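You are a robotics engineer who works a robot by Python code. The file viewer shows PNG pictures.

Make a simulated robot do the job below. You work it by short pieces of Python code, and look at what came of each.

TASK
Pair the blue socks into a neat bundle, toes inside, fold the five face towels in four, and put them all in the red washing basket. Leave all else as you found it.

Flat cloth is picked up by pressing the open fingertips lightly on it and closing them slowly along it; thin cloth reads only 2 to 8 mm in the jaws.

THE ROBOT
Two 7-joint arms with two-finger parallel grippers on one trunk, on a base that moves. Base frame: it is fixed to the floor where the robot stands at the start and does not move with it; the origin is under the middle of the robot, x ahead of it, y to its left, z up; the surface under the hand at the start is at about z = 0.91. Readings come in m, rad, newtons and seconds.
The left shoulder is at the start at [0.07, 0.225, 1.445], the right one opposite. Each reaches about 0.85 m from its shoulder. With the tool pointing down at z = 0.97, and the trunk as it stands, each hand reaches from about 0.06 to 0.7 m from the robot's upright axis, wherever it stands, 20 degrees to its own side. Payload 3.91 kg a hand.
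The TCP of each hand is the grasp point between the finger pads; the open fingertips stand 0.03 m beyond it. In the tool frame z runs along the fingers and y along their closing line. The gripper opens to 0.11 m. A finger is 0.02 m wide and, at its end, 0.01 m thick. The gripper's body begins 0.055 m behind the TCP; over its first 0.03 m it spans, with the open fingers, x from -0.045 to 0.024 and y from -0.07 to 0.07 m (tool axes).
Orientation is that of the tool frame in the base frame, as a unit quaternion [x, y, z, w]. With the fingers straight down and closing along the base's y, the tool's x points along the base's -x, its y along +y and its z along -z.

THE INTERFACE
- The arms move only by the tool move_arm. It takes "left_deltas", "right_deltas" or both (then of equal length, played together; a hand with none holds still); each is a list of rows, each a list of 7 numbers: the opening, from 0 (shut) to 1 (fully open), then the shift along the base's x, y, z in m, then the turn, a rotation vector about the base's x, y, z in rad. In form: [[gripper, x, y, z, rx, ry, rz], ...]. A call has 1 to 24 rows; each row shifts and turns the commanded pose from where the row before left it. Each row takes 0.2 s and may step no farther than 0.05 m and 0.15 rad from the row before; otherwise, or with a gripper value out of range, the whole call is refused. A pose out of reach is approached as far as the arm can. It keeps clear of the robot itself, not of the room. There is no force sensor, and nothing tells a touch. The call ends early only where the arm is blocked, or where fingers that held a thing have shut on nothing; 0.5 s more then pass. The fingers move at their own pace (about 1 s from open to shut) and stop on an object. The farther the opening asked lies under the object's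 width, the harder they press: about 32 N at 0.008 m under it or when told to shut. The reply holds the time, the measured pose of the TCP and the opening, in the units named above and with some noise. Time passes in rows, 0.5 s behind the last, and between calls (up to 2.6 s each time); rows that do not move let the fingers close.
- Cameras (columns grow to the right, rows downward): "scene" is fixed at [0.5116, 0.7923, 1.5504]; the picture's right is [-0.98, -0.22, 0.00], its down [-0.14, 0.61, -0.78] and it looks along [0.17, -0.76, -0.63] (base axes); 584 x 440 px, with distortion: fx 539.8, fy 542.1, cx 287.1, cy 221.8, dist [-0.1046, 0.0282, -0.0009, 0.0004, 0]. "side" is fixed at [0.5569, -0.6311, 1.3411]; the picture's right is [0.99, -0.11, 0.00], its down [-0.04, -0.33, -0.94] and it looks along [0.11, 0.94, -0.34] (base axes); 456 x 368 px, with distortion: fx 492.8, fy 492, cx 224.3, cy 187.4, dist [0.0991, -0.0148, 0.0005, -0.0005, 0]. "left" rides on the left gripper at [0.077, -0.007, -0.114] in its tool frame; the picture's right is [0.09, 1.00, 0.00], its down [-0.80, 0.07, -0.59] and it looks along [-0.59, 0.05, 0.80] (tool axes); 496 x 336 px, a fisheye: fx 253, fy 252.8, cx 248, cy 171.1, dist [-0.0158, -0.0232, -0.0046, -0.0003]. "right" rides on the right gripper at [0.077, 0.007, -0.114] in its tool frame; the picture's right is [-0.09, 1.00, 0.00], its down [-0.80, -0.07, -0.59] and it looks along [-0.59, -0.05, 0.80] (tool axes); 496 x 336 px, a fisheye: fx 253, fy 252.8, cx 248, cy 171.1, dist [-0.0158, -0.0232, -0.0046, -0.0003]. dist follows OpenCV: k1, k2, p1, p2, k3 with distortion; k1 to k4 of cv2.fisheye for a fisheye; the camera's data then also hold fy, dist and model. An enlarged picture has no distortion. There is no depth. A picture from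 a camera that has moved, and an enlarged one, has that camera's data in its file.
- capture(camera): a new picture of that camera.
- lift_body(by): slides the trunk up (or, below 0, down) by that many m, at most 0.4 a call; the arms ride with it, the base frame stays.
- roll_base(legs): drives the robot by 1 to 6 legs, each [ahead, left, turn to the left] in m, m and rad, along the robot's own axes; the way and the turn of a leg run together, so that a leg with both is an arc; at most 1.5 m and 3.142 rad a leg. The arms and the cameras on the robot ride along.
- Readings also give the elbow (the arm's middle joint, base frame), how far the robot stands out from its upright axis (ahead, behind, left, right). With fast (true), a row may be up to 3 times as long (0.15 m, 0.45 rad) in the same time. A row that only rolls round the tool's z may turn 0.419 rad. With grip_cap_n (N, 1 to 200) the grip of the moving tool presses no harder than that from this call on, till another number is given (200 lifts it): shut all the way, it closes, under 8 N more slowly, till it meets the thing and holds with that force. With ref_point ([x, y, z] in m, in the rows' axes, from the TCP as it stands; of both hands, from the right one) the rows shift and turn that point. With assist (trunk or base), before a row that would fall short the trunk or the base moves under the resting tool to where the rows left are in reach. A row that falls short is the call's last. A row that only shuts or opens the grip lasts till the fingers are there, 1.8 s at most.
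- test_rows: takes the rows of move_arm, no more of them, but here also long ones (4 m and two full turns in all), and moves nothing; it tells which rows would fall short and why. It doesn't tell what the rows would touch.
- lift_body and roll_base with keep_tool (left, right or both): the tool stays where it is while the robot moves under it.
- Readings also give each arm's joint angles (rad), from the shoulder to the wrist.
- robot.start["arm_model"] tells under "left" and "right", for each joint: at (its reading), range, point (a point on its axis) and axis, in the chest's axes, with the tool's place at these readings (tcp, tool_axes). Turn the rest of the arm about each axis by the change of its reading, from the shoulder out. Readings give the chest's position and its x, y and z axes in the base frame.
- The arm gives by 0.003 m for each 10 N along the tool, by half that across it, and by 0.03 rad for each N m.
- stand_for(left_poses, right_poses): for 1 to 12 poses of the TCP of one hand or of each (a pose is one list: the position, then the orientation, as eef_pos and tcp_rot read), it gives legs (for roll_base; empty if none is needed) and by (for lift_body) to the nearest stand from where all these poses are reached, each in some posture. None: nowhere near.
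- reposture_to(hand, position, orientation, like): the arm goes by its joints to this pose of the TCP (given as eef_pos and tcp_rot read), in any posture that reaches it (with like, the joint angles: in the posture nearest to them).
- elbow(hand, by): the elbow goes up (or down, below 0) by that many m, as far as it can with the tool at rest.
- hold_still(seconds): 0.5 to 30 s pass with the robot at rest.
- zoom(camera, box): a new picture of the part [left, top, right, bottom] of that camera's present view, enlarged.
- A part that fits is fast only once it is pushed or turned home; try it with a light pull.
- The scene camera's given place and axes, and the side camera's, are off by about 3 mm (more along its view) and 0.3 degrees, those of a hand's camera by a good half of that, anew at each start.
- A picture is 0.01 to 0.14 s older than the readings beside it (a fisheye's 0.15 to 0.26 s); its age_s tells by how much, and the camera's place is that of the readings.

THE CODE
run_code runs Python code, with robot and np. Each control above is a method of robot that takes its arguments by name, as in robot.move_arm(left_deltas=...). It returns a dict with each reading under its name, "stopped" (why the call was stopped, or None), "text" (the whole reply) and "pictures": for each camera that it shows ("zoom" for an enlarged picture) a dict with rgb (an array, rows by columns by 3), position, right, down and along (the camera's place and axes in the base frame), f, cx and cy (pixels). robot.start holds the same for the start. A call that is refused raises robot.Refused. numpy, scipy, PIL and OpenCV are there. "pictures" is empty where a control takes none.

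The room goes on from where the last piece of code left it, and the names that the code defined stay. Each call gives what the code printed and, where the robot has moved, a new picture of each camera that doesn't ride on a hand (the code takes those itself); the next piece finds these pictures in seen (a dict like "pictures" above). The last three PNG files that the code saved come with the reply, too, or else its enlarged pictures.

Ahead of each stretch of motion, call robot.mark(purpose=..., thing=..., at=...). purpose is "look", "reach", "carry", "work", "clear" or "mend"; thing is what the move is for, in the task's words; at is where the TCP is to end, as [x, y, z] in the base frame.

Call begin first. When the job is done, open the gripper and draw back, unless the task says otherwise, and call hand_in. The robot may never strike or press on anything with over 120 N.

Request:
begin()

```text
The code runs in /workdir/runs/start0.
t: 0.0
left_eef_pos: [0.4224, 0.3681, 1.1614]
left_tcp_rot: [0.0, 1.0, -0.002, -0.003]
left_gripper_width: 0.1101
left_joint angles: [-0.654, 2.149, 0.311, 1.96, -1.009, 0.262, 2.316]
left_elbow: [0.188, 0.473, 1.568]
right_eef_pos: [0.5068, -0.0701, 1.0315]
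right_tcp_rot: [0.0, 1.0, -0.001, -0.001]
right_gripper_width: 0.1101
right_joint angles: [0.265, -0.122, -0.262, 1.506, -0.206, -1.796, 0.485]
right_elbow: [0.166, -0.183, 1.163]
trunk travel left (down, up): [-0.94, 0.0]
robot x, y, heading: [0.0008, -0.0022, -0.002]
stands out: [0.56, 0.26, 0.56, 0.28]
chest position: [0.0052, 0.0024, 1.4448]
chest axes: [[1.0, 0.0, -0.0036], [0.0, 1.0, -0.0016], [0.0036, 0.0016, 1.0]]
at 0 s; pictures: scene, side
```

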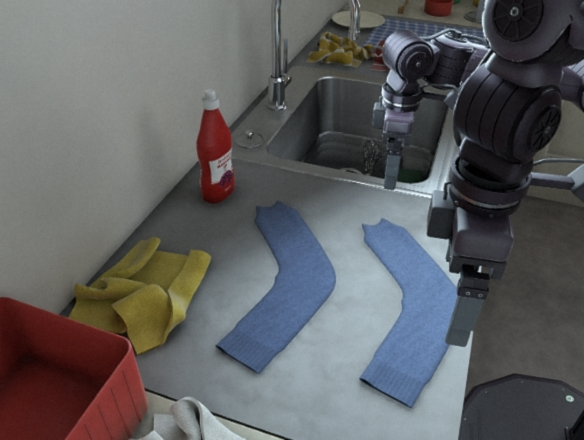

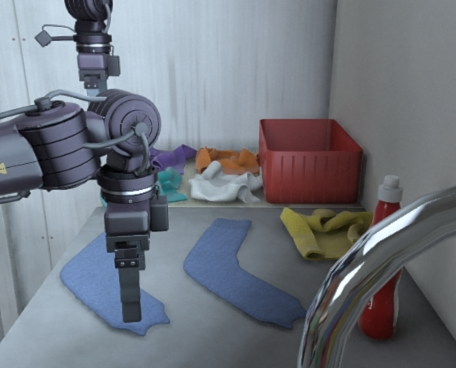

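```python
from PIL import Image
import cv2, json
print(robot.start.keys())
for k,v in robot.start['pictures'].items():
    print(k,{a:(b if a!='rgb' else b.shape) for a,b in v.items()})
print(robot.start['arm_model'])
def save(p,name,s=2):
    im=Image.fromarray(p['rgb']); im=im.resize((im.width*s,im.height*s),Image.LANCZOS); im.save(name)
L=robot.capture(camera='left'); R=robot.capture(camera='right')
print(L.keys()); 
for r in (L,R):
  for k,v in r['pictures'].items():
    print(k,{a:(b if a!='rgb' else b.shape) for a,b in v.items()})
save(L['pictures']['left'],'l.png'); save(R['pictures']['right'],'r.png')
z=robot.zoom(camera='side',box=[110,100,380,270]); save(z['pictures']['zoom'],'z.png',1)
print({a:(b if a!='rgb' else b.shape) for a,b in z['pictures']['zoom'].items()})
```

```text
dict_keys(['stopped', 'text', 't', 'left_eef_pos', 'left_tcp_rot', 'left_gripper_width', 'left_joint angles', 'left_elbow', 'right_eef_pos', 'right_tcp_rot', 'right_gripper_width', 'right_joint angles', 'right_elbow', 'trunk travel left (down, up)', 'robot x, y, heading', 'stands out', 'chest position', 'chest axes', 'pictures', 'arm_model'])
scene {'position': array([0.5116, 0.7923, 1.5504]), 'right': array([-0.9752, -0.2214,  0.    ]), 'down': array([-0.139 ,  0.6122, -0.7784]), 'along': array([ 0.1723, -0.7591, -0.6278]), 'f': 539.8, 'cx': 287.1, 'cy': 221.8, 'fy': 542.1, 'dist': array([-0.1046,  0.0282, -0.0009,  0.0004,  0.    ]), 'model': 'radial', 'age_s': 0.045, 'rgb': (440, 584, 3)}
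right {'position': array([ 0.4296, -0.0633,  1.1469]), 'right': array([ 0.0875,  0.9962, -0.0031]), 'down': array([ 0.8021, -0.0687,  0.5932]), 'along': array([ 0.5907, -0.0543, -0.8051]), 'f': 253.0, 'cx': 248.0, 'cy': 171.1, 'fy': 252.8, 'dist': array([-0.0158, -0.0232, -0.0046, -0.0003]), 'model': 'fisheye', 'age_s': 0.189, 'rgb': (336, 496, 3)}
left {'position': array([0.3458, 0.3613, 1.2762]), 'right': array([-0.0892,  0.9961, -0.0048]), 'down': array([0.804 , 0.0749, 0.59  ]), 'along': array([ 0.588 ,  0.0488, -0.8074]), 'f': 253.0, 'cx': 248.0, 'cy': 171.1, 'fy': 252.8, 'dist': array([-0.0158, -0.0232, -0.0046, -0.0003]), 'model': 'fisheye', 'age_s': 0.255, 'rgb': (336, 496, 3)}
side {'position': array([ 0.5569, -0.6311,  1.3411]), 'right': array([ 0.9935, -0.114 ,  0.    ]), 'down': array([-0.0383, -0.334 , -0.9418]), 'along': array([ 0.1073,  0.9357, -0.3362]), 'f': 492.8, 'cx': 224.3, 'cy': 187.4, 'fy': 492.0, 'dist': array([ 0.0991, -0.0148,  0.0005, -0.0005,  0.    ]), 'model': 'radial', 'age_s': 0.036, 'rgb': (368, 456, 3)}
{'left': {'at': [-0.6552, 2.14937, 0.31049, 1.9607, -1.0095, 0.2625, 2.3157], 'range': [[-1.15192, 2.96706], [-0.40143, 2.56563], [-2.56563, 2.56563], [0.03491, 2.51327], [-1.46608, 1.46608], [-2.00713, 2.00713], [-3.00197, 3.00197]], 'point': [[0.0648, 0.1526, 0.0007], [0.0648, 0.2226, 0.0008], [0.0946, 0.2979, 0.0401], [0.1825, 0.4703, 0.1241], [0.4001, 0.35, -0.0166], [0.4135, 0.3643, -0.089], [0.4136, 0.3643, -0.144]], 'axis': [[0.0, -1.0, -0.0016], [0.7951, 0.001, -0.6065], [-0.3316, -0.8366, -0.4361], [-0.2406, 0.522, -0.8183], [-0.6534, -0.7105, -0.2611], [-0.7357, 0.6773, -0.002], [-0.0026, 0.0002, 1.0]], 'slides': [False, False, False, False, False, False, False], 'tcp': [0.414, 0.3643, -0.279], 'tool_axes': [[-1.0, -0.0007, -0.0026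], [-0.0007, 1.0, -0.0002], [0.0026, -0.0002, -1.0]]}, 'right': {'at': [0.26477, -0.12165, -0.26197, 1.50587, -0.20508, -1.79542, 0.48503], 'range': [[-1.15192, 2.96706], [-0.40143, 2.56563], [-2.56563, 2.56563], [0.03491, 2.51327], [-1.46608, 1.46608], [-2.00713, 2.00713], [-3.00197, 3.00197]], 'point': [[0.0648, -0.1574, 0.0002], [0.0648, -0.2274, 0.0001], [0.0885, -0.2163, -0.0861], [0.1622, -0.1854, -0.2813], [0.4336, -0.108, -0.2369], [0.4982, -0.074, -0.2197], [0.4985, -0.0738, -0.2747]], 'axis': [[0.0, -1.0, -0.0016], [-0.9642, 0.0004, -0.2652], [0.2632, 0.1229, -0.9569], [0.2808, -0.9587, -0.0459], [0.2028, 0.106, -0.9735], [0.466, -0.8848, 0.0007], [0.0058, 0.0023, -1.0]], 'slides': [False, False, False, False, False, False, False], 'tcp': [0.4993, -0.0735, -0.4097], 'tool_axes': [[-1.0, 0.0002, -0.0058], [0.0001, 1.0, 0.0023], [0.0058, 0.0023, -1.0]]}}
dict_keys(['stopped', 'text', 'taken', 'pictures'])
left {'position': array([0.3458, 0.3613, 1.2762]), 'right': array([-0.0892,  0.9961, -0.0048]), 'down': array([0.804 , 0.0749, 0.59  ]), 'along': array([ 0.588 ,  0.0488, -0.8074]), 'f': 253.0, 'cx': 248.0, 'cy': 171.1, 'fy': 252.8, 'dist': array([-0.0158, -0.0232, -0.0046, -0.0003]), 'model': 'fisheye', 'age_s': 0.255, 'rgb': (336, 496, 3)}
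right {'position': array([ 0.4296, -0.0633,  1.1469]), 'right': array([ 0.0875,  0.9962, -0.0031]), 'down': array([ 0.8021, -0.0687,  0.5932]), 'along': array([ 0.5907, -0.0543, -0.8051]), 'f': 253.0, 'cx': 248.0, 'cy': 171.1, 'fy': 252.8, 'dist': array([-0.0158, -0.0232, -0.0046, -0.0003]), 'model': 'fisheye', 'age_s': 0.189, 'rgb': (336, 496, 3)}
{'position': array([ 0.5569, -0.6311,  1.3411]), 'right': array([ 0.9935, -0.114 ,  0.    ]), 'down': array([-0.0383, -0.334 , -0.9418]), 'along': array([ 0.1073,  0.9357, -0.3362]), 'f': 838.5, 'cx': 193.4, 'cy': 190.2, 'age_s': 0.036, 'rgb': (373, 456, 3)}
at 0 s; pictures: l.png, r.png, z.png
```

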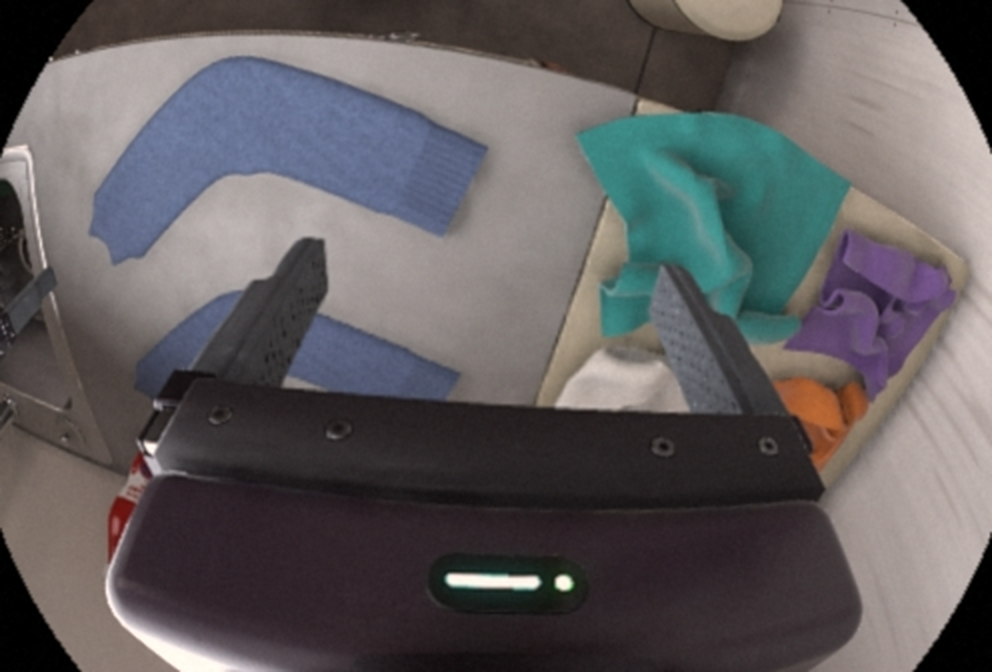

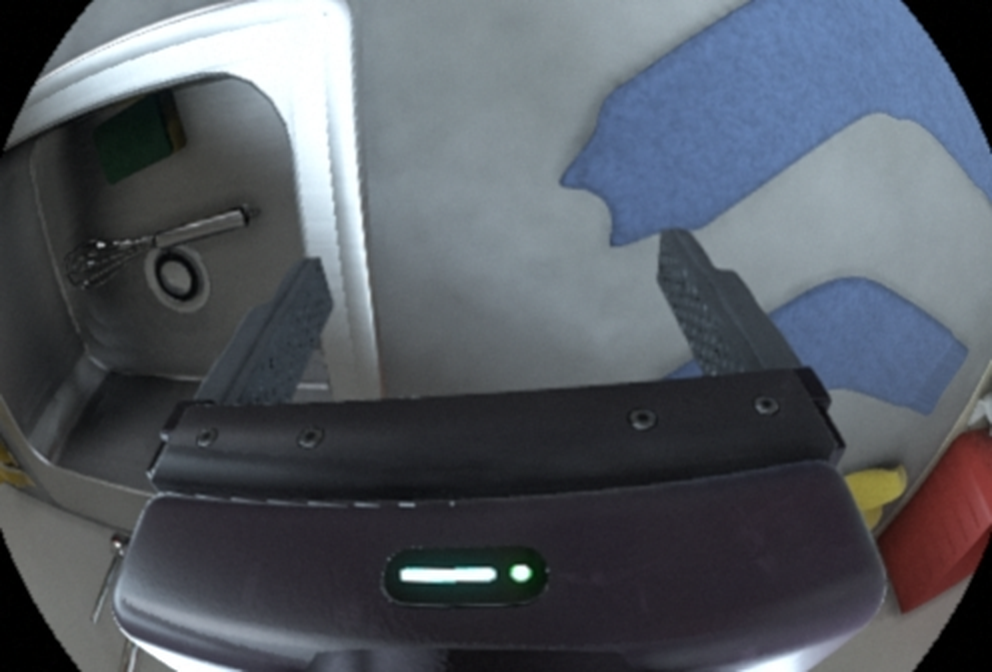

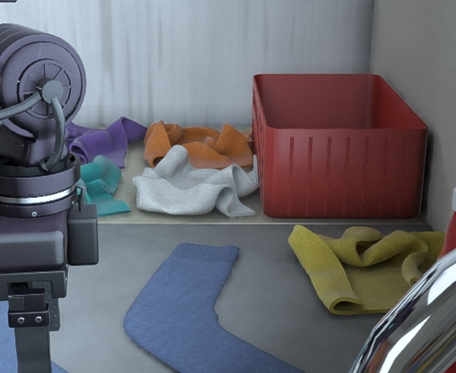

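```python
from PIL import ImageDraw
from scipy.spatial.transform import Rotation as Rot
def proj(p,P):
    P=np.asarray(P,float); sh=P.shape[:-1]; P=P.reshape(-1,3)-p['position']
    X=P@p['right'];Y=P@p['down'];Z=P@p['along']
    fy=p.get('fy',p['f']); m=p.get('model')
    Zs=np.where(Z>1e-6,Z,1e-6)
    x=X/Zs;y=Y/Zs
    if m=='fisheye':
        r=np.hypot(X,Y)+1e-12; th=np.arctan2(r,Z); k=p['dist']
        td=th*(1+k[0]*th**2+k[1]*th**4+k[2]*th**6+k[3]*th**8)
        x=X/r*td;y=Y/r*td
        bad=th>1.25
    elif m=='radial':
        k1,k2,p1,p2,k3=p['dist']; r2=x*x+y*y; f=1+k1*r2+k2*r2**2+k3*r2**3
        x,y=x*f+2*p1*x*y+p2*(r2+2*x*x), y*f+p1*(r2+2*y*y)+2*p2*x*y
        bad=(Z<=0)|(r2>1.2)
    else: bad=Z<=0
    uv=np.stack([x*p['f']+p['cx'],y*fy+p['cy']],-1); uv[bad]=-1000
    return uv.reshape(sh+(2,))
def ray(p,uv):
    uv=np.asarray(uv,float).reshape(-1,1,2); fy=p.get('fy',p['f'])
    K=np.array([[p['f'],0,p['cx']],[0,fy,p['cy']],[0,0,1.]]); m=p.get('model')
    if m=='fisheye': n=cv2.fisheye.undistortPoints(uv,K,np.array(p['dist'],float))
    elif m=='radial': n=cv2.undistortPoints(uv,K,np.array(p['dist'],float))
    else: n=cv2.undistortPoints(uv,K,None)
    n=n.reshape(-1,2); d=n[:,:1]*p['right']+n[:,1:]*p['down']+p['along']
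    return d/np.linalg.norm(d,axis=1,keepdims=True)
def hit(p,uv,z=0.91):
    d=ray(p,uv); t=(z-p['position'][2])/d[:,2]; r=p['position']+d*t[:,None]
    return r[0] if len(r)==1 else r
def tri(*obs):
    A=np.zeros((3,3));b=np.zeros(3); ds=[]
    for p,uv in obs:
        d=ray(p,uv)[0]; M=np.eye(3)-np.outer(d,d); A+=M;b+=M@p['position']; ds.append((M,p['position']))
    X=np.linalg.solve(A,b); return X,[float(np.linalg.norm(M@(X-o))) for M,o in ds]
def ortho(p,xr,yr,z=0.91,res=0.001):
    # picture up = +x, picture left = +y
    xs=np.arange(xr[1],xr[0],-res); ys=np.arange(yr[1],yr[0],-res)
    G=np.stack(list(np.meshgrid(xs,ys,indexing='ij'))+[np.full((len(xs),len(ys)),z)],-1)
    uv=proj(p,G).astype(np.float32)
    return cv2.remap(p['rgb'],uv[...,0],uv[...,1],cv2.INTER_CUBIC,borderValue=0)
def grid(img,xr,yr,res=0.001,step=0.05,name=None,pts=None):
    im=Image.fromarray(img).convert('RGB'); d=ImageDraw.Draw(im,'RGBA')
    for x in np.arange(np.ceil(xr[0]/step-1e-6)*step,xr[1]+1e-6,step):
        v=(xr[1]-x)/res; d.line([0,v,im.width,v],fill=(255,255,0,60)); d.text((2,v),'%.2f'%x,fill=(255,255,0,255))
    for y in np.arange(np.ceil(yr[0]/step-1e-6)*step,yr[1]+1e-6,step):
        u=(yr[1]-y)/res; d.line([u,0,u,im.height],fill=(255,255,0,60)); d.text((u+2,2),'%.2f'%y,fill=(255,255,0,255))
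    for q in (pts or []):
        u=(yr[1]-q[1])/res; v=(xr[1]-q[0])/res; d.ellipse([u-3,v-3,u+3,v+3],outline=(255,0,0,255))
    if name: im.save(name)
    return im
def top(p,xr,yr,name,z=0.91,res=0.001,step=0.05,pts=None):
    return grid(ortho(p,xr,yr,z,res),xr,yr,res,step,name,pts)
S=robot.start['pictures']
top(S['scene'],(0.2,1.0),(-0.3,0.9),'a.png',res=0.0012)
top(S['side'],(0.2,1.0),(-0.3,0.9),'b.png',res=0.0012)
top(S['left'],(0.2,1.0),(-0.3,0.9),'c.png',res=0.0012)
```

```text
at 0 s; pictures: a.png, b.png, c.png
```

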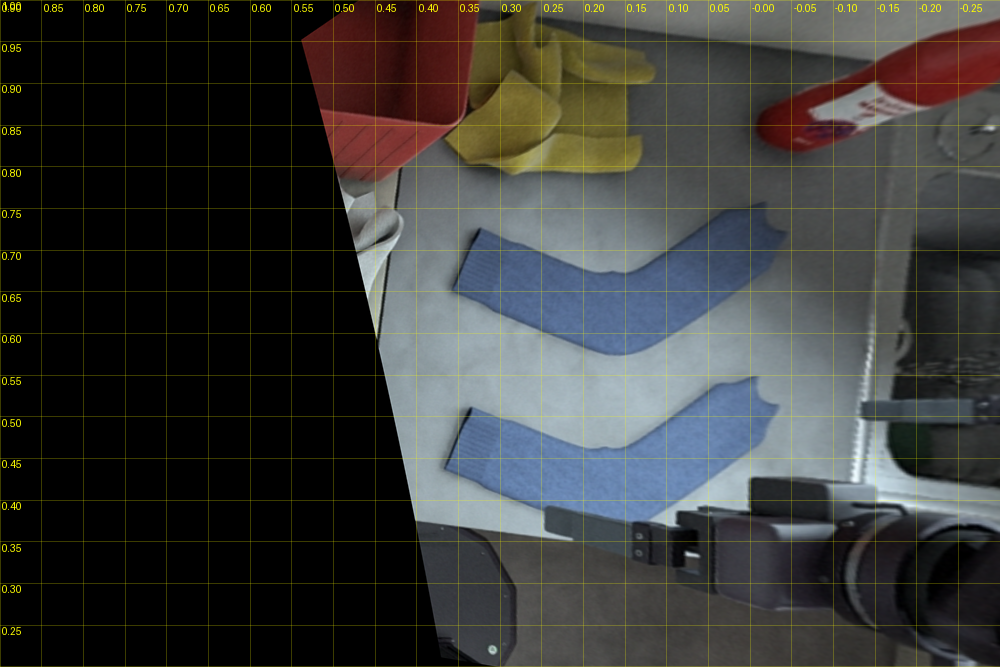

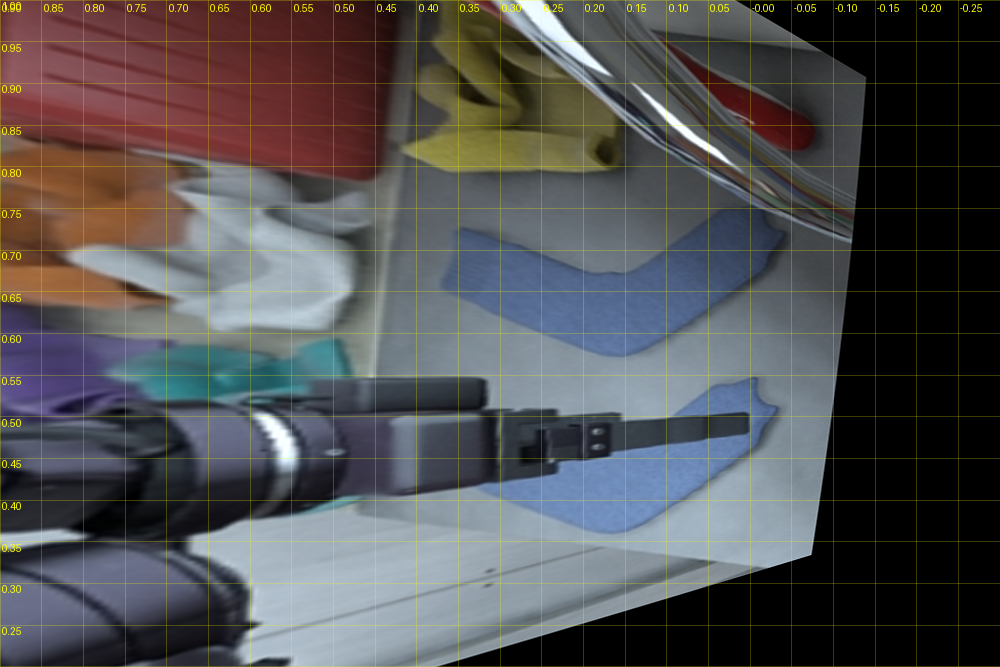

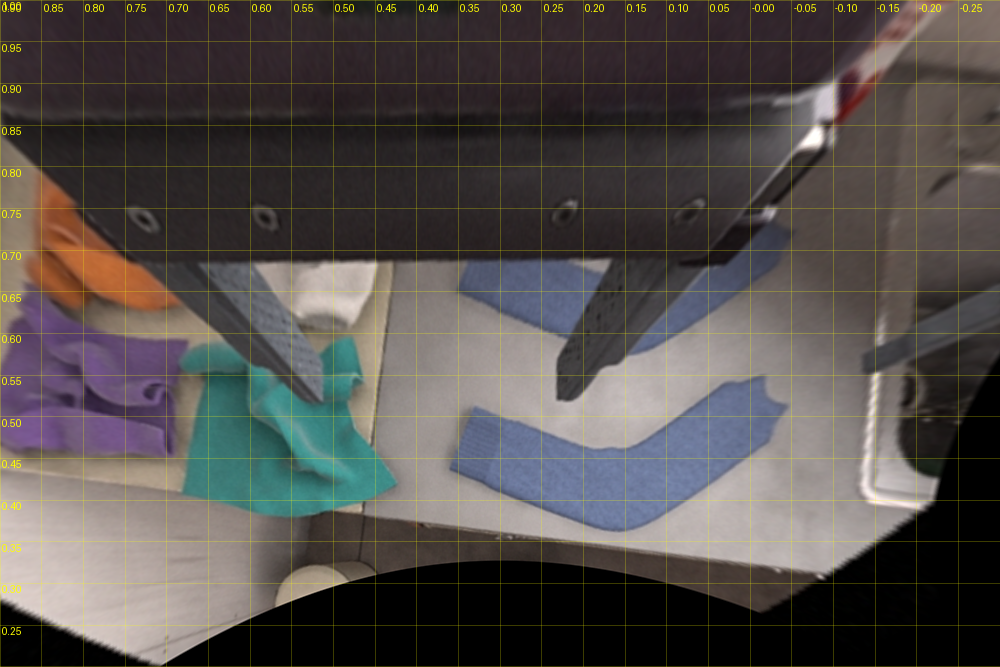

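```python
def zm(cam,box,name=None,s=2):
    p=robot.zoom(camera=cam,box=box)['pictures']['zoom']
    if name: save(p,name,s)
    return p
z1=zm('scene',[200,300,320,390],'a.png')
z2=zm('scene',[235,185,420,300],'b.png')
z3=zm('side',[245,105,375,215],'c.png')
```

```text
at 0 s; pictures: a.png, b.png, c.png
```

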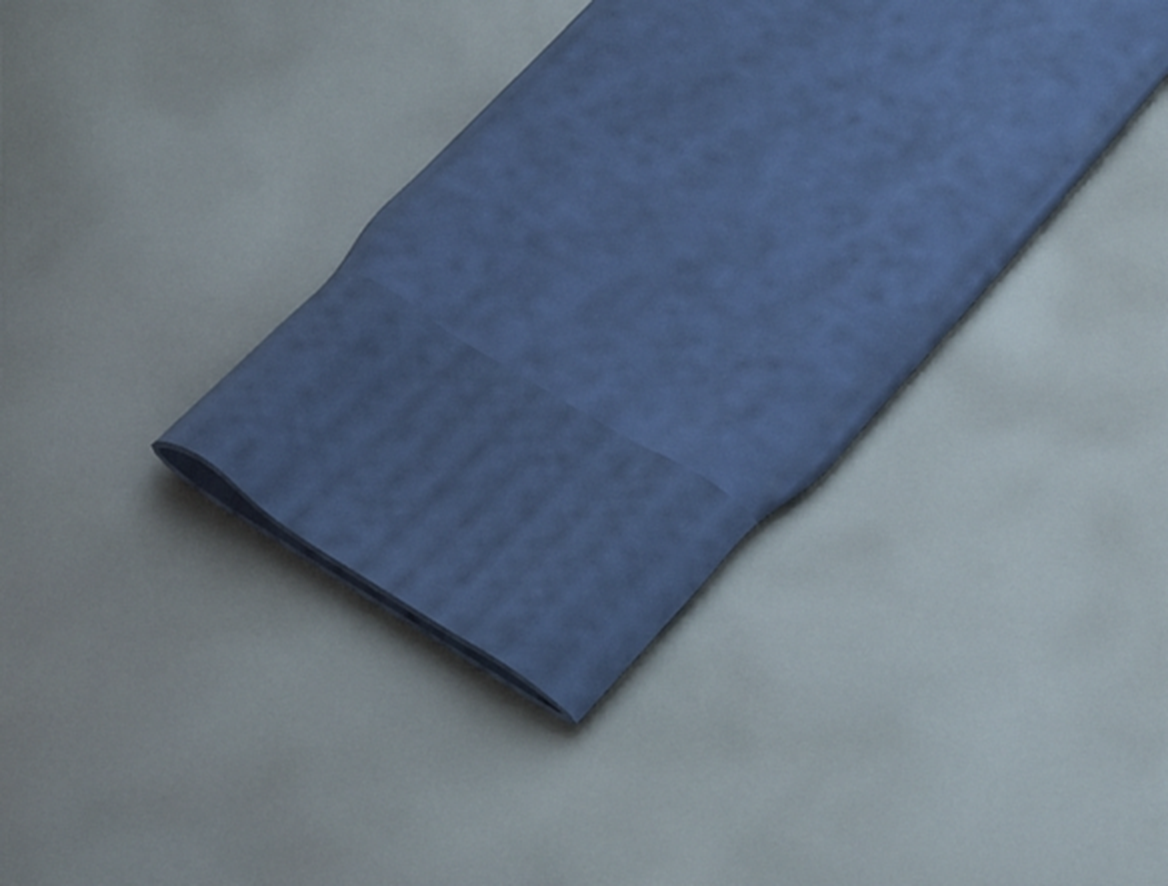

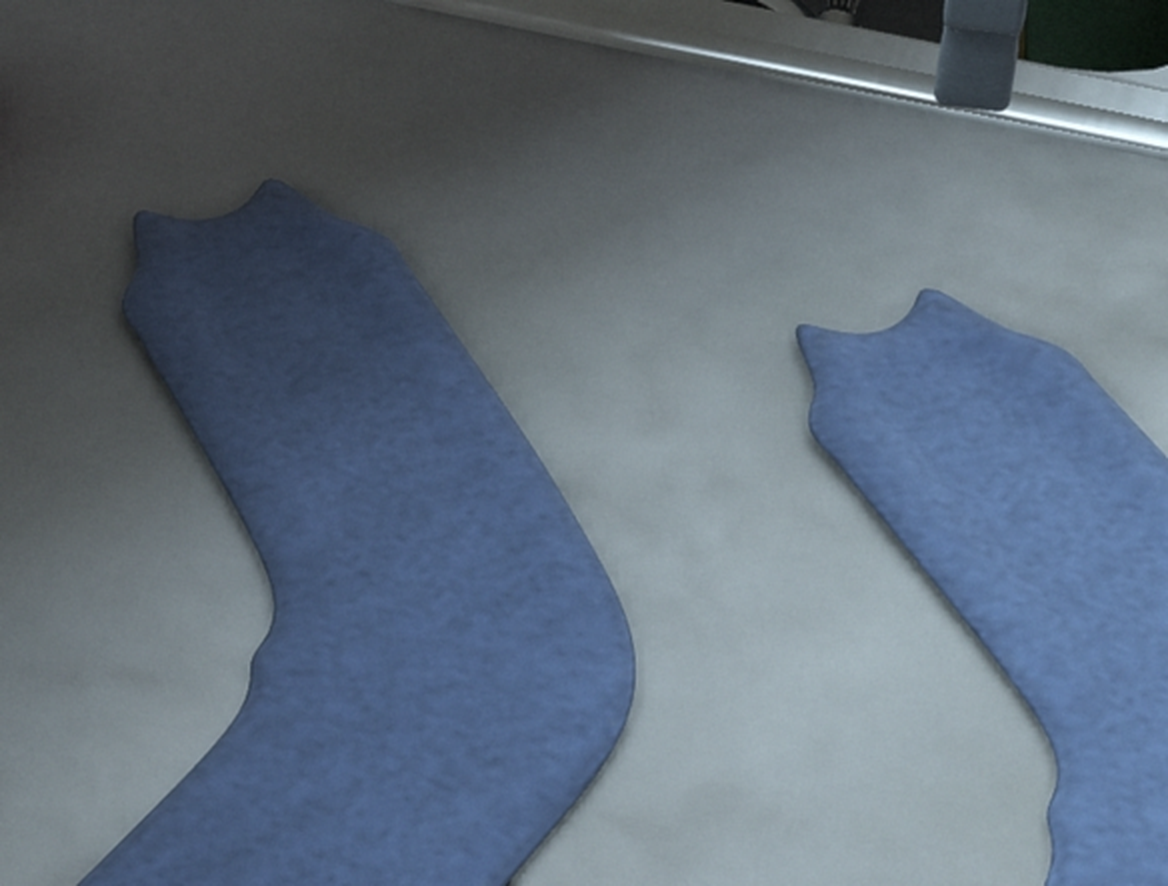

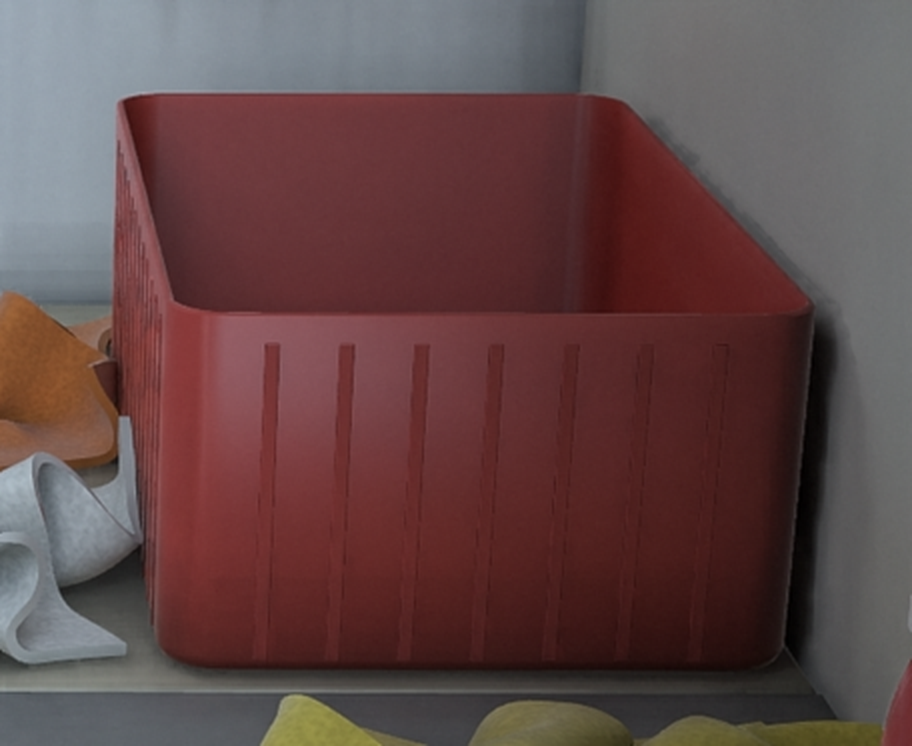

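```python
z4=zm('side',[170,205,320,340],'a.png')
z5=zm('scene',[0,280,220,440],'b.png')
z6=zm('side',[140,130,280,215],'c.png')
for uv in [(165,665),(785,660),(400,694),(800,694),(60,302)]:
    print(uv,hit(z3,np.array(uv)/2))
print(hit(z1,np.array([(152,445),(578,723)])/2))
print(hit(z2,np.array([(140,211),(272,179),(798,325),(927,289)])/2))
```

```text
(165, 665) [0.78147647 0.44522763 0.91      ]
(785, 660) [1.00028628 0.42497669 0.91      ]
(400, 694) [0.85665725 0.4091539  0.91      ]
(800, 694) [0.99362291 0.39343766 0.91      ]
(60, 302) [0.82435032 0.92773639 0.91      ]
[[0.72681014 0.32528427 0.91      ]
 [0.65018201 0.3592758  0.91      ]]
[[ 0.75576922 -0.01814282  0.91      ]
 [ 0.71939947 -0.0435988   0.91      ]
 [ 0.54836606 -0.00722029  0.91      ]
 [ 0.51213494 -0.03323665  0.91      ]]
at 0 s; pictures: a.png, b.png, c.png
```

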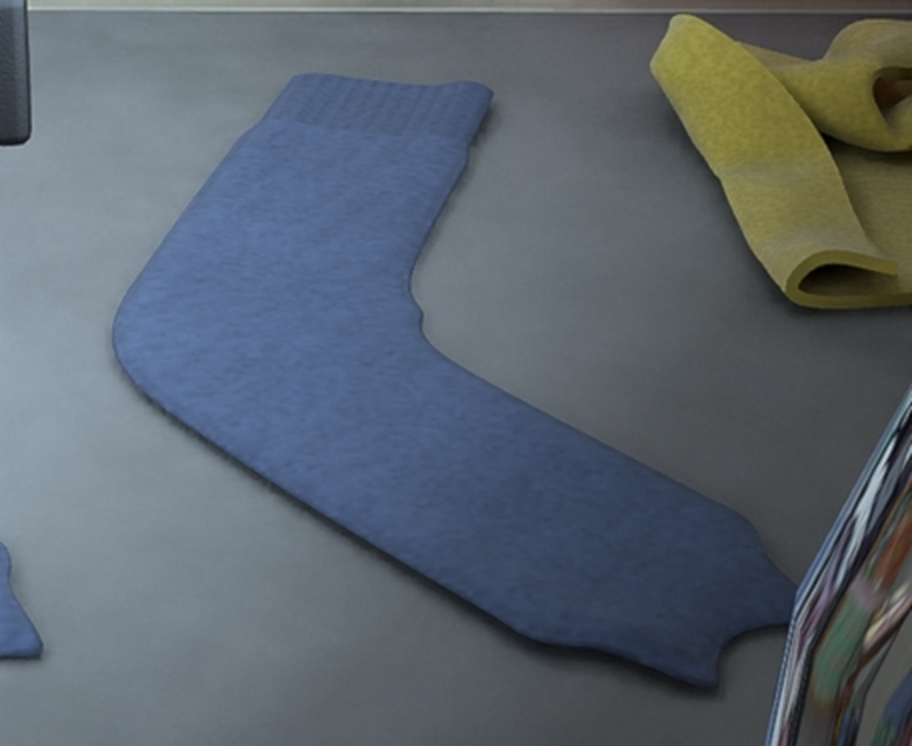

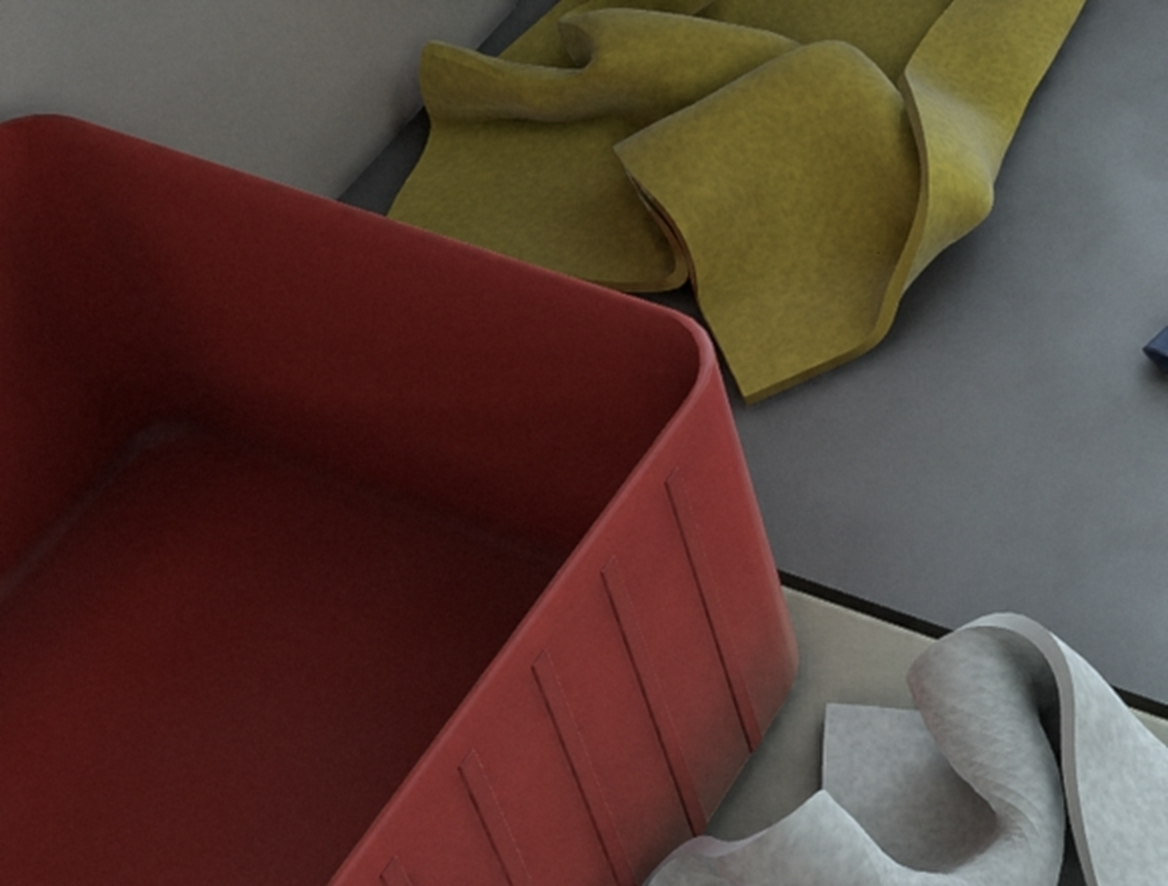

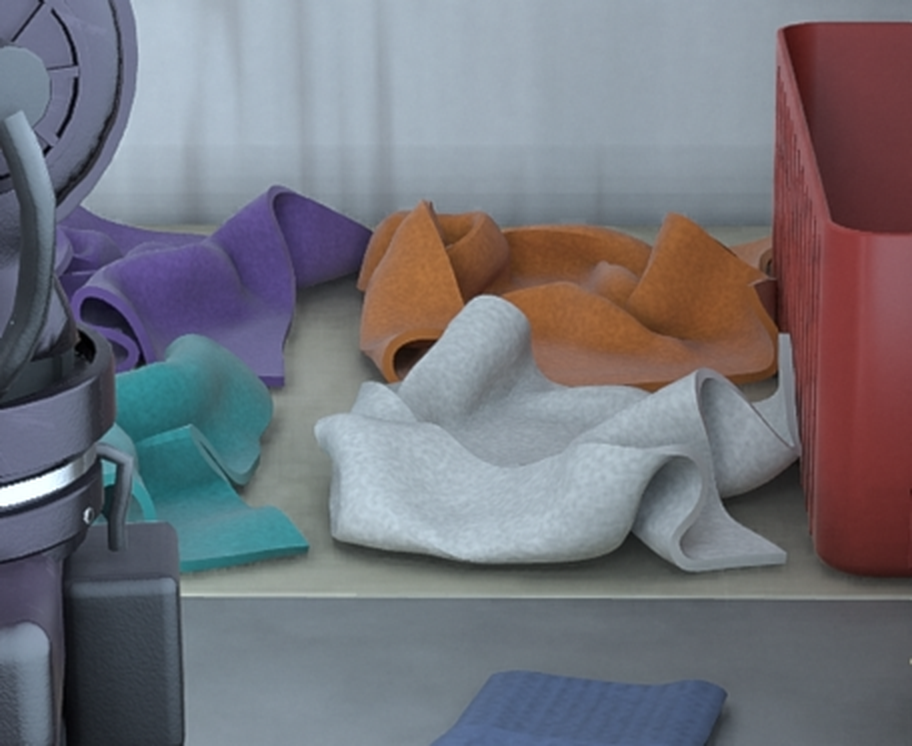

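```python
h=lambda *a:np.array(a)/2
print('toe',tri((z2,h(272,179)),(z4,h(714,685))))
print('toe near sock',tri((z2,h(798,325)),(z4,h(41,654))))
print('white corner',tri((z5,h(826,704)),(z6,h(785,551))))
print('basket rim corner',tri((z5,h(700,325)),(z3,h(182,308))))
print('basket rim corner2',tri((z5,h(45,115)),(z3,h(803,311))))
zr=1.045
for uv in [(175,305),(810,305),(120,100),(620,98),(300,95)]:
    print(uv,hit(z3,h(*uv),zr))
print(hit(z5,h(900,608)),hit(z5,h(1150,700)), hit(z5,h(795,680)))
print(hit(z6,h(300,596)),hit(z6,h(800,602)), hit(z6,h(500,228)))
```

```text
toe (array([ 0.72052559, -0.04396988,  0.91009972]), [0.001102504820912364, 0.0011025048209122442])
toe near sock (array([ 0.54828931, -0.00841433,  0.90904383]), [0.00013156558904888412, 0.00013156558904890838])
white corner (array([0.76860771, 0.45550382, 0.91510947]), [0.0004483944836618621, 0.00044839448366169226])
basket rim corner (array([0.78385679, 0.43913435, 1.0426198 ]), [0.0018254638749049164, 0.001825463874904923])
basket rim corner2 (array([0.98553691, 0.40946545, 1.03993961]), [0.0035158160339379655, 0.003515816033937616])
(175, 305) [0.77822192 0.43143831 1.045     ]
(810, 305) [0.98942623 0.40720349 1.045     ]
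(120, 100) [0.81998652 0.76015876 1.045     ]
(620, 98) [1.03406156 0.73976831 1.045     ]
(300, 95) [0.89898567 0.76157129 1.045     ]
[0.76247848 0.42201844 0.91      ] [0.68811734 0.43308974 0.91      ] [0.78099609 0.44823901 0.91      ]
[0.59051488 0.44460674 0.91      ] [0.76773105 0.41849148 0.91      ] [0.71149911 0.93139353 0.91      ]
at 0 s; pictures: none, as the robot has not moved
```

```python
z7=zm('left',[270,0,450,110],'a.png')
z8=zm('scene',[400,300,584,440],'b.png')
z9=zm('left',[280,40,496,250],'c.png')
for zz in (0,0.2,0.3,0.4,0.6):
    print(zz,hit(S['left'],[(318,3),(335,15),(365,20),(388,8),(390,0)],zz).round(2)[:,:2].tolist())
for zz in (0.1,0.2,0.3,0.4):
    print(zz,hit(S['scene'],[(465,410),(472,388),(515,375),(575,383)],zz).round(2)[:,:2].tolist())
```

```text
0 [[0.24, 0.69], [0.28, 0.78], [0.26, 0.95], [0.15, 1.08], [0.09, 1.08]]
0.2 [[0.26, 0.64], [0.29, 0.72], [0.28, 0.86], [0.18, 0.97], [0.13, 0.97]]
0.3 [[0.26, 0.61], [0.3, 0.68], [0.28, 0.81], [0.19, 0.91], [0.15, 0.91]]
0.4 [[0.27, 0.58], [0.3, 0.65], [0.29, 0.77], [0.21, 0.85], [0.17, 0.86]]
0.6 [[0.29, 0.53], [0.31, 0.58], [0.3, 0.67], [0.24, 0.74], [0.21, 0.74]]
0.1 [[0.18, -0.2], [0.16, -0.28], [0.02, -0.36], [-0.17, -0.36]]
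0.2 [[0.2, -0.13], [0.18, -0.21], [0.05, -0.28], [-0.13, -0.28]]
0.3 [[0.23, -0.06], [0.21, -0.13], [0.09, -0.2], [-0.08, -0.2]]
0.4 [[0.25, 0.01], [0.23, -0.06], [0.12, -0.12], [-0.03, -0.12]]
at 0 s; pictures: a.png, b.png, c.png
```

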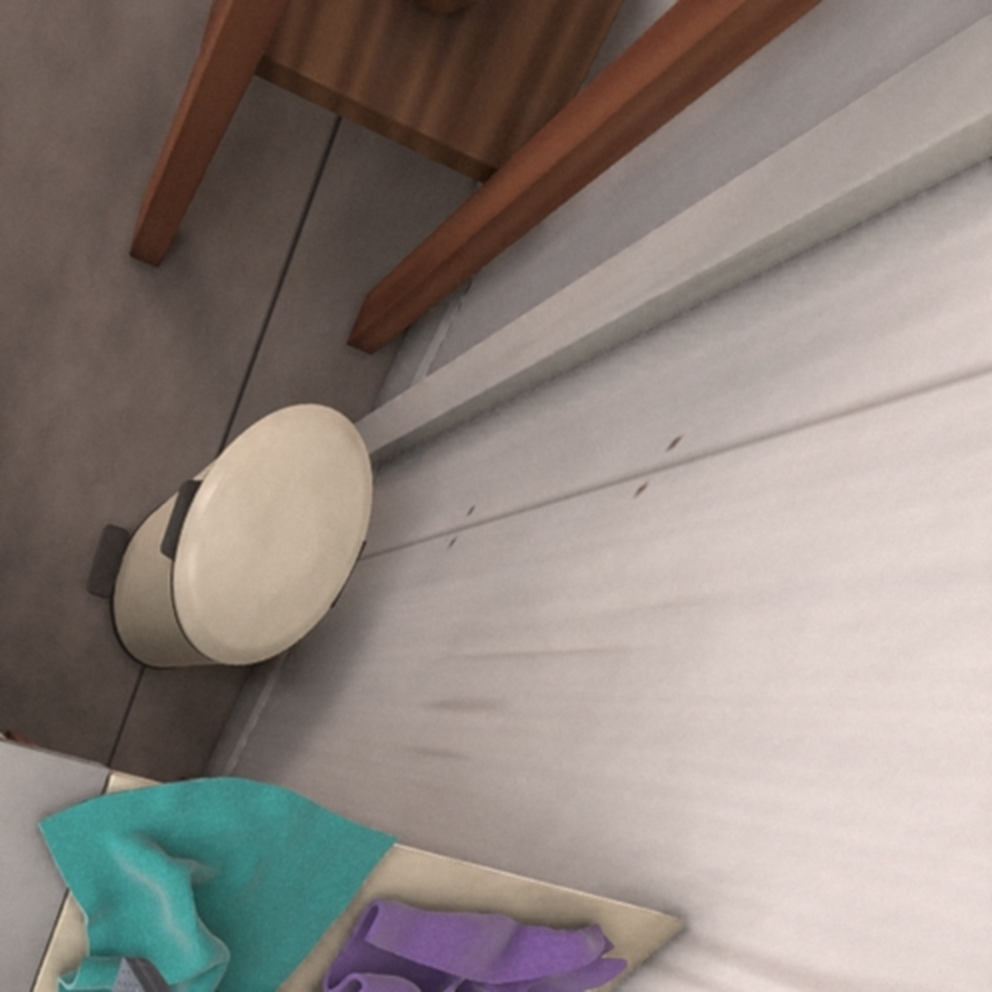

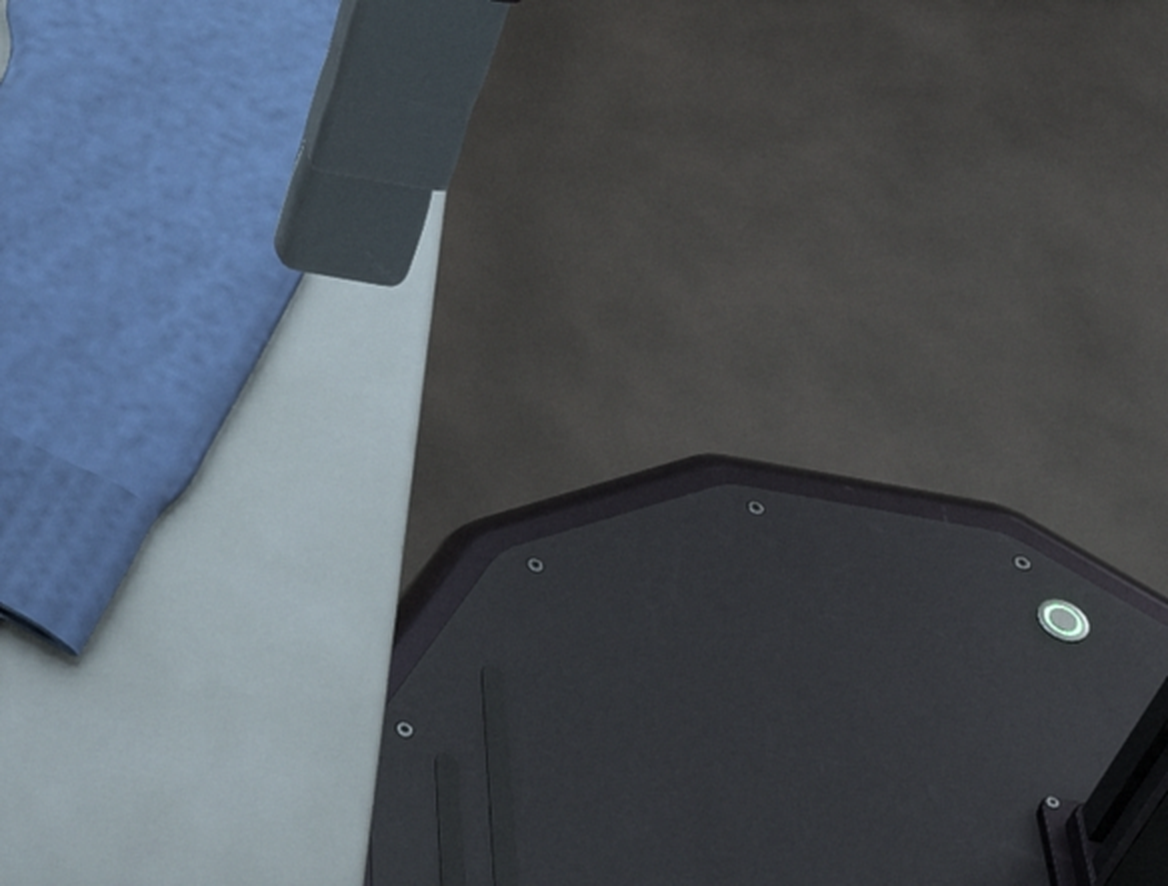

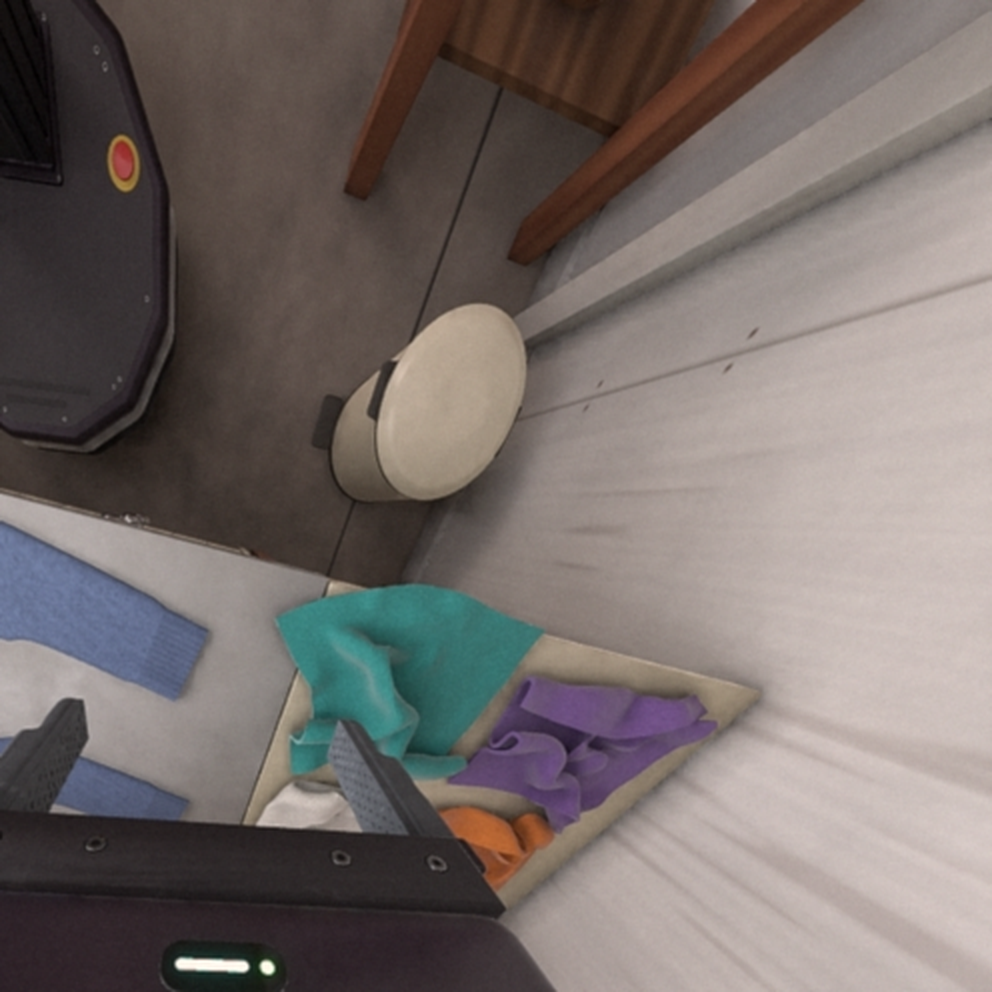

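```python
TH=np.radians(-7.0)
U=np.array([np.cos(TH),np.sin(TH),0]);V=np.array([-np.sin(TH),np.cos(TH),0]);Z=np.array([0,0,1.])
def uv(P):
    P=np.asarray(P,float); return np.stack([P@U,P@V,P[...,2]],-1)
def W(u,v,z=0.91): return u*U+v*V+z*Z
np.set_printoptions(precision=3,suppress=True,linewidth=150)
print('pedal',uv(hit(z9,h(312,420),0.02)),'bin foot',uv(hit(z9,[h(333,460),h(365,500)],0.0)))
print('stool leg',uv(hit(z9,[h(352,195),h(518,262)],0)))
print('counter edge',uv(hit(z9,[h(5,492),h(200,540),h(330,580),h(560,636),h(760,690),h(520,905)],0.91)))
print('seam',uv(hit(z9,[h(330,582),h(247,820)],0.91)))
print('wall foot',uv(hit(z9,[h(405,575),h(440,505)],0.0)))
for zz in (0.2,0.25,0.3):
    print(zz,hit(z9,[h(168,210),h(168,330),h(140,410),h(80,445),h(5,430)],zz)[:,:2].tolist().__repr__()[:0],hit(z9,[h(168,210),h(168,330),h(140,410),h(80,445),h(5,430)],zz)[:,:2].ravel())
    print(hit(z8,[h(400,610),h(465,525),h(705,455),h(1005,505)],zz)[:,:2].ravel())
print('sink edge',uv(hit(z2,[h(400,5),h(1160,155)],0.91)))
print('bottle',uv(hit(S['scene'],[(217,203)],0.91)))
print('back',uv(hit(S['scene'],[(60,315),(190,170)],0.91)))
print('basket',uv(np.array([[0.778,0.431,1.04],[0.989,0.407,1.04],[0.82,0.76,1.04],[1.034,0.74,1.04]])))
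```

```text
pedal [0.067 0.595 0.02 ] bin foot [[0.124 0.681 0.   ]
 [0.184 0.802 0.   ]]
stool leg [[-0.26   0.558  0.   ]
 [-0.257  0.939  0.   ]]
counter edge [[0.322 0.234 0.91 ]
 [0.32  0.392 0.91 ]
 [0.325 0.511 0.91 ]
 [0.324 0.747 0.91 ]
 [0.326 0.994 0.91 ]
 [0.71  1.011 0.91 ]]
seam [[0.327 0.512 0.91 ]
 [0.622 0.515 0.91 ]]
wall foot [[0.329 1.005 0.   ]
 [0.15  1.012 0.   ]]
0.2  [-0.064  0.241  0.07   0.243  0.186  0.186  0.253  0.052  0.243 -0.107]
[ 0.205 -0.16   0.172 -0.215  0.054 -0.283 -0.086 -0.286]
0.25  [-0.045  0.246  0.083  0.248  0.193  0.194  0.257  0.067  0.248 -0.085]
[ 0.216 -0.125  0.185 -0.178  0.071 -0.243 -0.064 -0.246]
0.3  [-0.026  0.252  0.096  0.254  0.201  0.202  0.262  0.081  0.252 -0.063]
[ 0.228 -0.09   0.197 -0.141  0.088 -0.204 -0.042 -0.206]
sink edge [[ 0.713 -0.063  0.91 ]
 [ 0.457 -0.064  0.91 ]]
bottle [0.831 0.093 0.91 ]
back [[0.94  0.444 0.91 ]
 [0.937 0.006 0.91 ]]
basket [[0.72  0.523 1.04 ]
 [0.932 0.524 1.04 ]
 [0.721 0.854 1.04 ]
 [0.936 0.86  1.04 ]]
at 0 s; pictures: none, as the robot has not moved
```

```python
from scipy.optimize import least_squares
AM=robot.start['arm_model']
def fk(hand,q):
    m=AM[hand]; R=np.eye(3); t=np.zeros(3); pts=[]
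    for i in range(7):
        a=np.array(m['axis'][i]);a/=np.linalg.norm(a);p=np.array(m['point'][i])
        pts.append(R@p+t)
        Ri=Rot.from_rotvec(a*(q[i]-m['at'][i])).as_matrix()
        t=R@(p-Ri@p)+t; R=R@Ri
    return R@np.array(m['tcp'])+t, R@np.array(m['tool_axes']).T, np.array(pts)
def ori(yaw=0,tilt=0,tdir=0):
    """tool down, closing along V at yaw 0 (camera toward robot); yaw about z (deg);
    then fingers lean by tilt toward direction tdir (deg, 0=+U, 90=+V)"""
    R0=np.stack([-U,V,-Z],1)
    R=Rot.from_euler('z',yaw,degrees=True).as_matrix()@R0
    d=np.cos(np.radians(tdir))*U+np.sin(np.radians(tdir))*V
    return Rot.from_rotvec(np.cross(d,Z)*np.radians(tilt)).as_matrix()@R
def ik(hand,P,R,base,zc,q0=None,n=8,seed=0):
    bu,bv,hd=base; Rb=Rot.from_euler('z',TH+np.radians(hd)).as_matrix(); c=W(bu,bv,zc)+Rb@np.array([0.005,0,0])
    p=Rb.T@(P-c); Rr=Rb.T@R; rg=np.array(AM[hand]['range']); rs=np.random.RandomState(seed); out=[]
    def f(q):
        a,b,_=fk(hand,q); return np.r_[a-p,0.2*Rot.from_matrix(b@Rr.T).as_rotvec()]
    for k in range(n):
        s=np.clip(q0,rg[:,0]+.06,rg[:,1]-.06) if (q0 is not None and k==0) else rs.uniform(rg[:,0]+.06,rg[:,1]-.06)
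        r=least_squares(f,s,bounds=(rg[:,0]+.05,rg[:,1]-.05),max_nfev=60)
        e=np.linalg.norm(r.fun); out.append((e,r.x,Rb@fk(hand,r.x)[2][3]+c))
        if e<1e-4 and q0 is not None: break
    out.sort(key=lambda a:a[0]); return out
print(ori(0,30,0)[:,2])
for hd in ('left','right'):
    pts=np.array(AM[hd]['point']); print(np.linalg.norm(np.diff(pts,axis=0),axis=1), fk(hd,np.zeros(7)))
import time;t0=time.time()
for zc in (1.445,1.35,1.25):
  for (u_,v_,z_,tl) in [(0.83,0.69,0.96,30),(0.85,0.69,0.96,35),(0.83,0.69,1.22,30),(0.7,0.85,0.94,20),(0.85,0.35,0.94,25),(0.68,0.4,0.94,0),(0.4,0.4,0.94,0),(0.45,0.4,1.28,0)]:
    o=ik('left',W(u_,v_,z_),ori(0,tl,0),(0.03,0.28,0),zc,n=4)
    print(zc,(u_,v_,z_,tl),round(o[0][0],3),o[0][1],uv(o[0][2]))
print(time.time()-t0)
```

```text
[ 0.496 -0.061 -0.866]
[0.07  0.09  0.211 0.286 0.075 0.055] (array([ 0.068,  0.224, -0.849]), array([[-1.   ,  0.   ,  0.004],
       [ 0.   ,  1.   ,  0.002],
       [-0.004,  0.002, -1.   ]]), array([[ 0.065,  0.153,  0.001],
       [ 0.065,  0.223,  0.001],
       [ 0.065,  0.223, -0.089],
       [ 0.086,  0.223, -0.299],
       [ 0.067,  0.223, -0.584],
       [ 0.067,  0.224, -0.659],
       [ 0.067,  0.224, -0.714]]))
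[0.07  0.09  0.211 0.286 0.075 0.055] (array([ 0.068, -0.226, -0.85 ]), array([[-1.   , -0.   ,  0.004],
       [-0.   ,  1.   ,  0.002],
       [-0.004,  0.002, -1.   ]]), array([[ 0.065, -0.157,  0.   ],
       [ 0.065, -0.227,  0.   ],
       [ 0.065, -0.227, -0.09 ],
       [ 0.086, -0.227, -0.3  ],
       [ 0.067, -0.226, -0.585],
       [ 0.067, -0.226, -0.66 ],
       [ 0.067, -0.226, -0.715]]))
1.445 (0.83, 0.69, 0.96, 30) 0.067 [ 1.007  0.221  0.395  0.122  0.    -0.522 -0.449] [0.356 0.576 1.307]
1.445 (0.85, 0.69, 0.96, 35) 0.078 [ 1.122  0.276 -2.516  0.121 -0.069  0.321  2.44 ] [0.356 0.573 1.305]
1.445 (0.83, 0.69, 1.22, 30) 0.003 [ 1.401  0.271  0.219  0.122  0.    -1.024 -0.346] [0.387 0.587 1.418]
1.445 (0.7, 0.85, 0.94, 20) 0.047 [ 1.061  0.528 -2.511  0.124 -0.076  0.613  2.295] [0.324 0.644 1.303]
1.445 (0.85, 0.35, 0.94, 25) 0.091 [ 1.002 -0.175 -0.263  0.122  0.    -0.533  0.316] [0.359 0.445 1.304]
1.445 (0.68, 0.4, 0.94, 0) 0.008 [ 1.018 -0.109 -0.231  0.103 -0.3   -1.08   0.485] [0.364 0.466 1.307]
1.445 (0.4, 0.4, 0.94, 0) 0.074 [ 2.917  2.516  2.516  1.99  -0.345 -1.163  1.173] [0.061 0.669 1.199]
1.445 (0.45, 0.4, 1.28, 0) 0.14 [ 2.629 -0.351  2.516  2.3    1.123  0.317  2.952] [0.253 0.41  1.687]
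1.35 (0.83, 0.69, 0.96, 30) 0.033 [ 1.142  0.245  0.328  0.122  0.    -0.703 -0.405] [0.371 0.582 1.249]
1.35 (0.85, 0.69, 0.96, 35) 0.041 [ 1.132  0.235  0.386  0.122  0.    -0.601 -0.448] [0.371 0.58  1.245]
1.35 (0.83, 0.69, 1.22, 30) 0.001 [ 1.551  0.276  0.164  0.122  0.    -1.171 -0.319] [0.388 0.587 1.366]
1.35 (0.7, 0.85, 0.94, 20) 0.016 [ 1.217  0.548 -2.516  0.103 -0.238  0.814  2.168] [0.341 0.649 1.246]
1.35 (0.85, 0.35, 0.94, 25) 0.056 [ 1.132 -0.192 -0.221  0.122  0.    -0.703  0.293] [0.374 0.441 1.244]
1.35 (0.68, 0.4, 0.94, 0) 0.152 [ 1.26   0.066 -2.516  0.085  1.415  1.948 -1.774] [0.381 0.511 1.244]
1.35 (0.4, 0.4, 0.94, 0) 0.08 [ 2.917  2.516  2.404  2.266  0.367 -1.532  0.548] [0.059 0.668 1.103]
1.35 (0.45, 0.4, 1.28, 0) 0.0 [ 2.431  0.544 -1.975  1.913 -1.413  0.706  2.844] [0.279 0.642 1.548]
1.25 (0.83, 0.69, 0.96, 30) 0.01 [ 1.298  0.264  0.26   0.122  0.    -0.905 -0.367] [0.383 0.586 1.193]
1.25 (0.85, 0.69, 0.96, 35) 0.02 [ 1.423  0.291 -2.516  0.123 -0.304  0.623  2.315] [0.385 0.578 1.193]
1.25 (0.83, 0.69, 1.22, 30) 0.011 [ 1.702  0.274  0.112  0.122  0.    -1.284 -0.295] [0.383 0.586 1.309]
1.25 (0.7, 0.85, 0.94, 20) 0.001 [ 1.43   0.553 -2.516  0.124 -0.564  0.935  1.915] [0.356 0.65  1.199]
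1.25 (0.85, 0.35, 0.94, 25) 0.032 [ 1.28  -0.206 -0.177  0.122  0.    -0.896  0.271] [0.386 0.438 1.187]
1.25 (0.68, 0.4, 0.94, 0) 0.102 [ 1.378  0.049 -2.516  0.085  1.416  1.957 -1.738] [0.392 0.506 1.178]
1.25 (0.4, 0.4, 0.94, 0) 0.125 [ 2.145 -0.351  2.516  2.26   1.168 -0.032  2.952] [0.348 0.41  1.393]
1.25 (0.45, 0.4, 1.28, 0) 0.068 [ 2.555  0.312 -2.516  1.393  1.416  1.957 -1.199] [0.273 0.583 1.483]
6.493313312530518
at 0 s; pictures: none, as the robot has not moved
```

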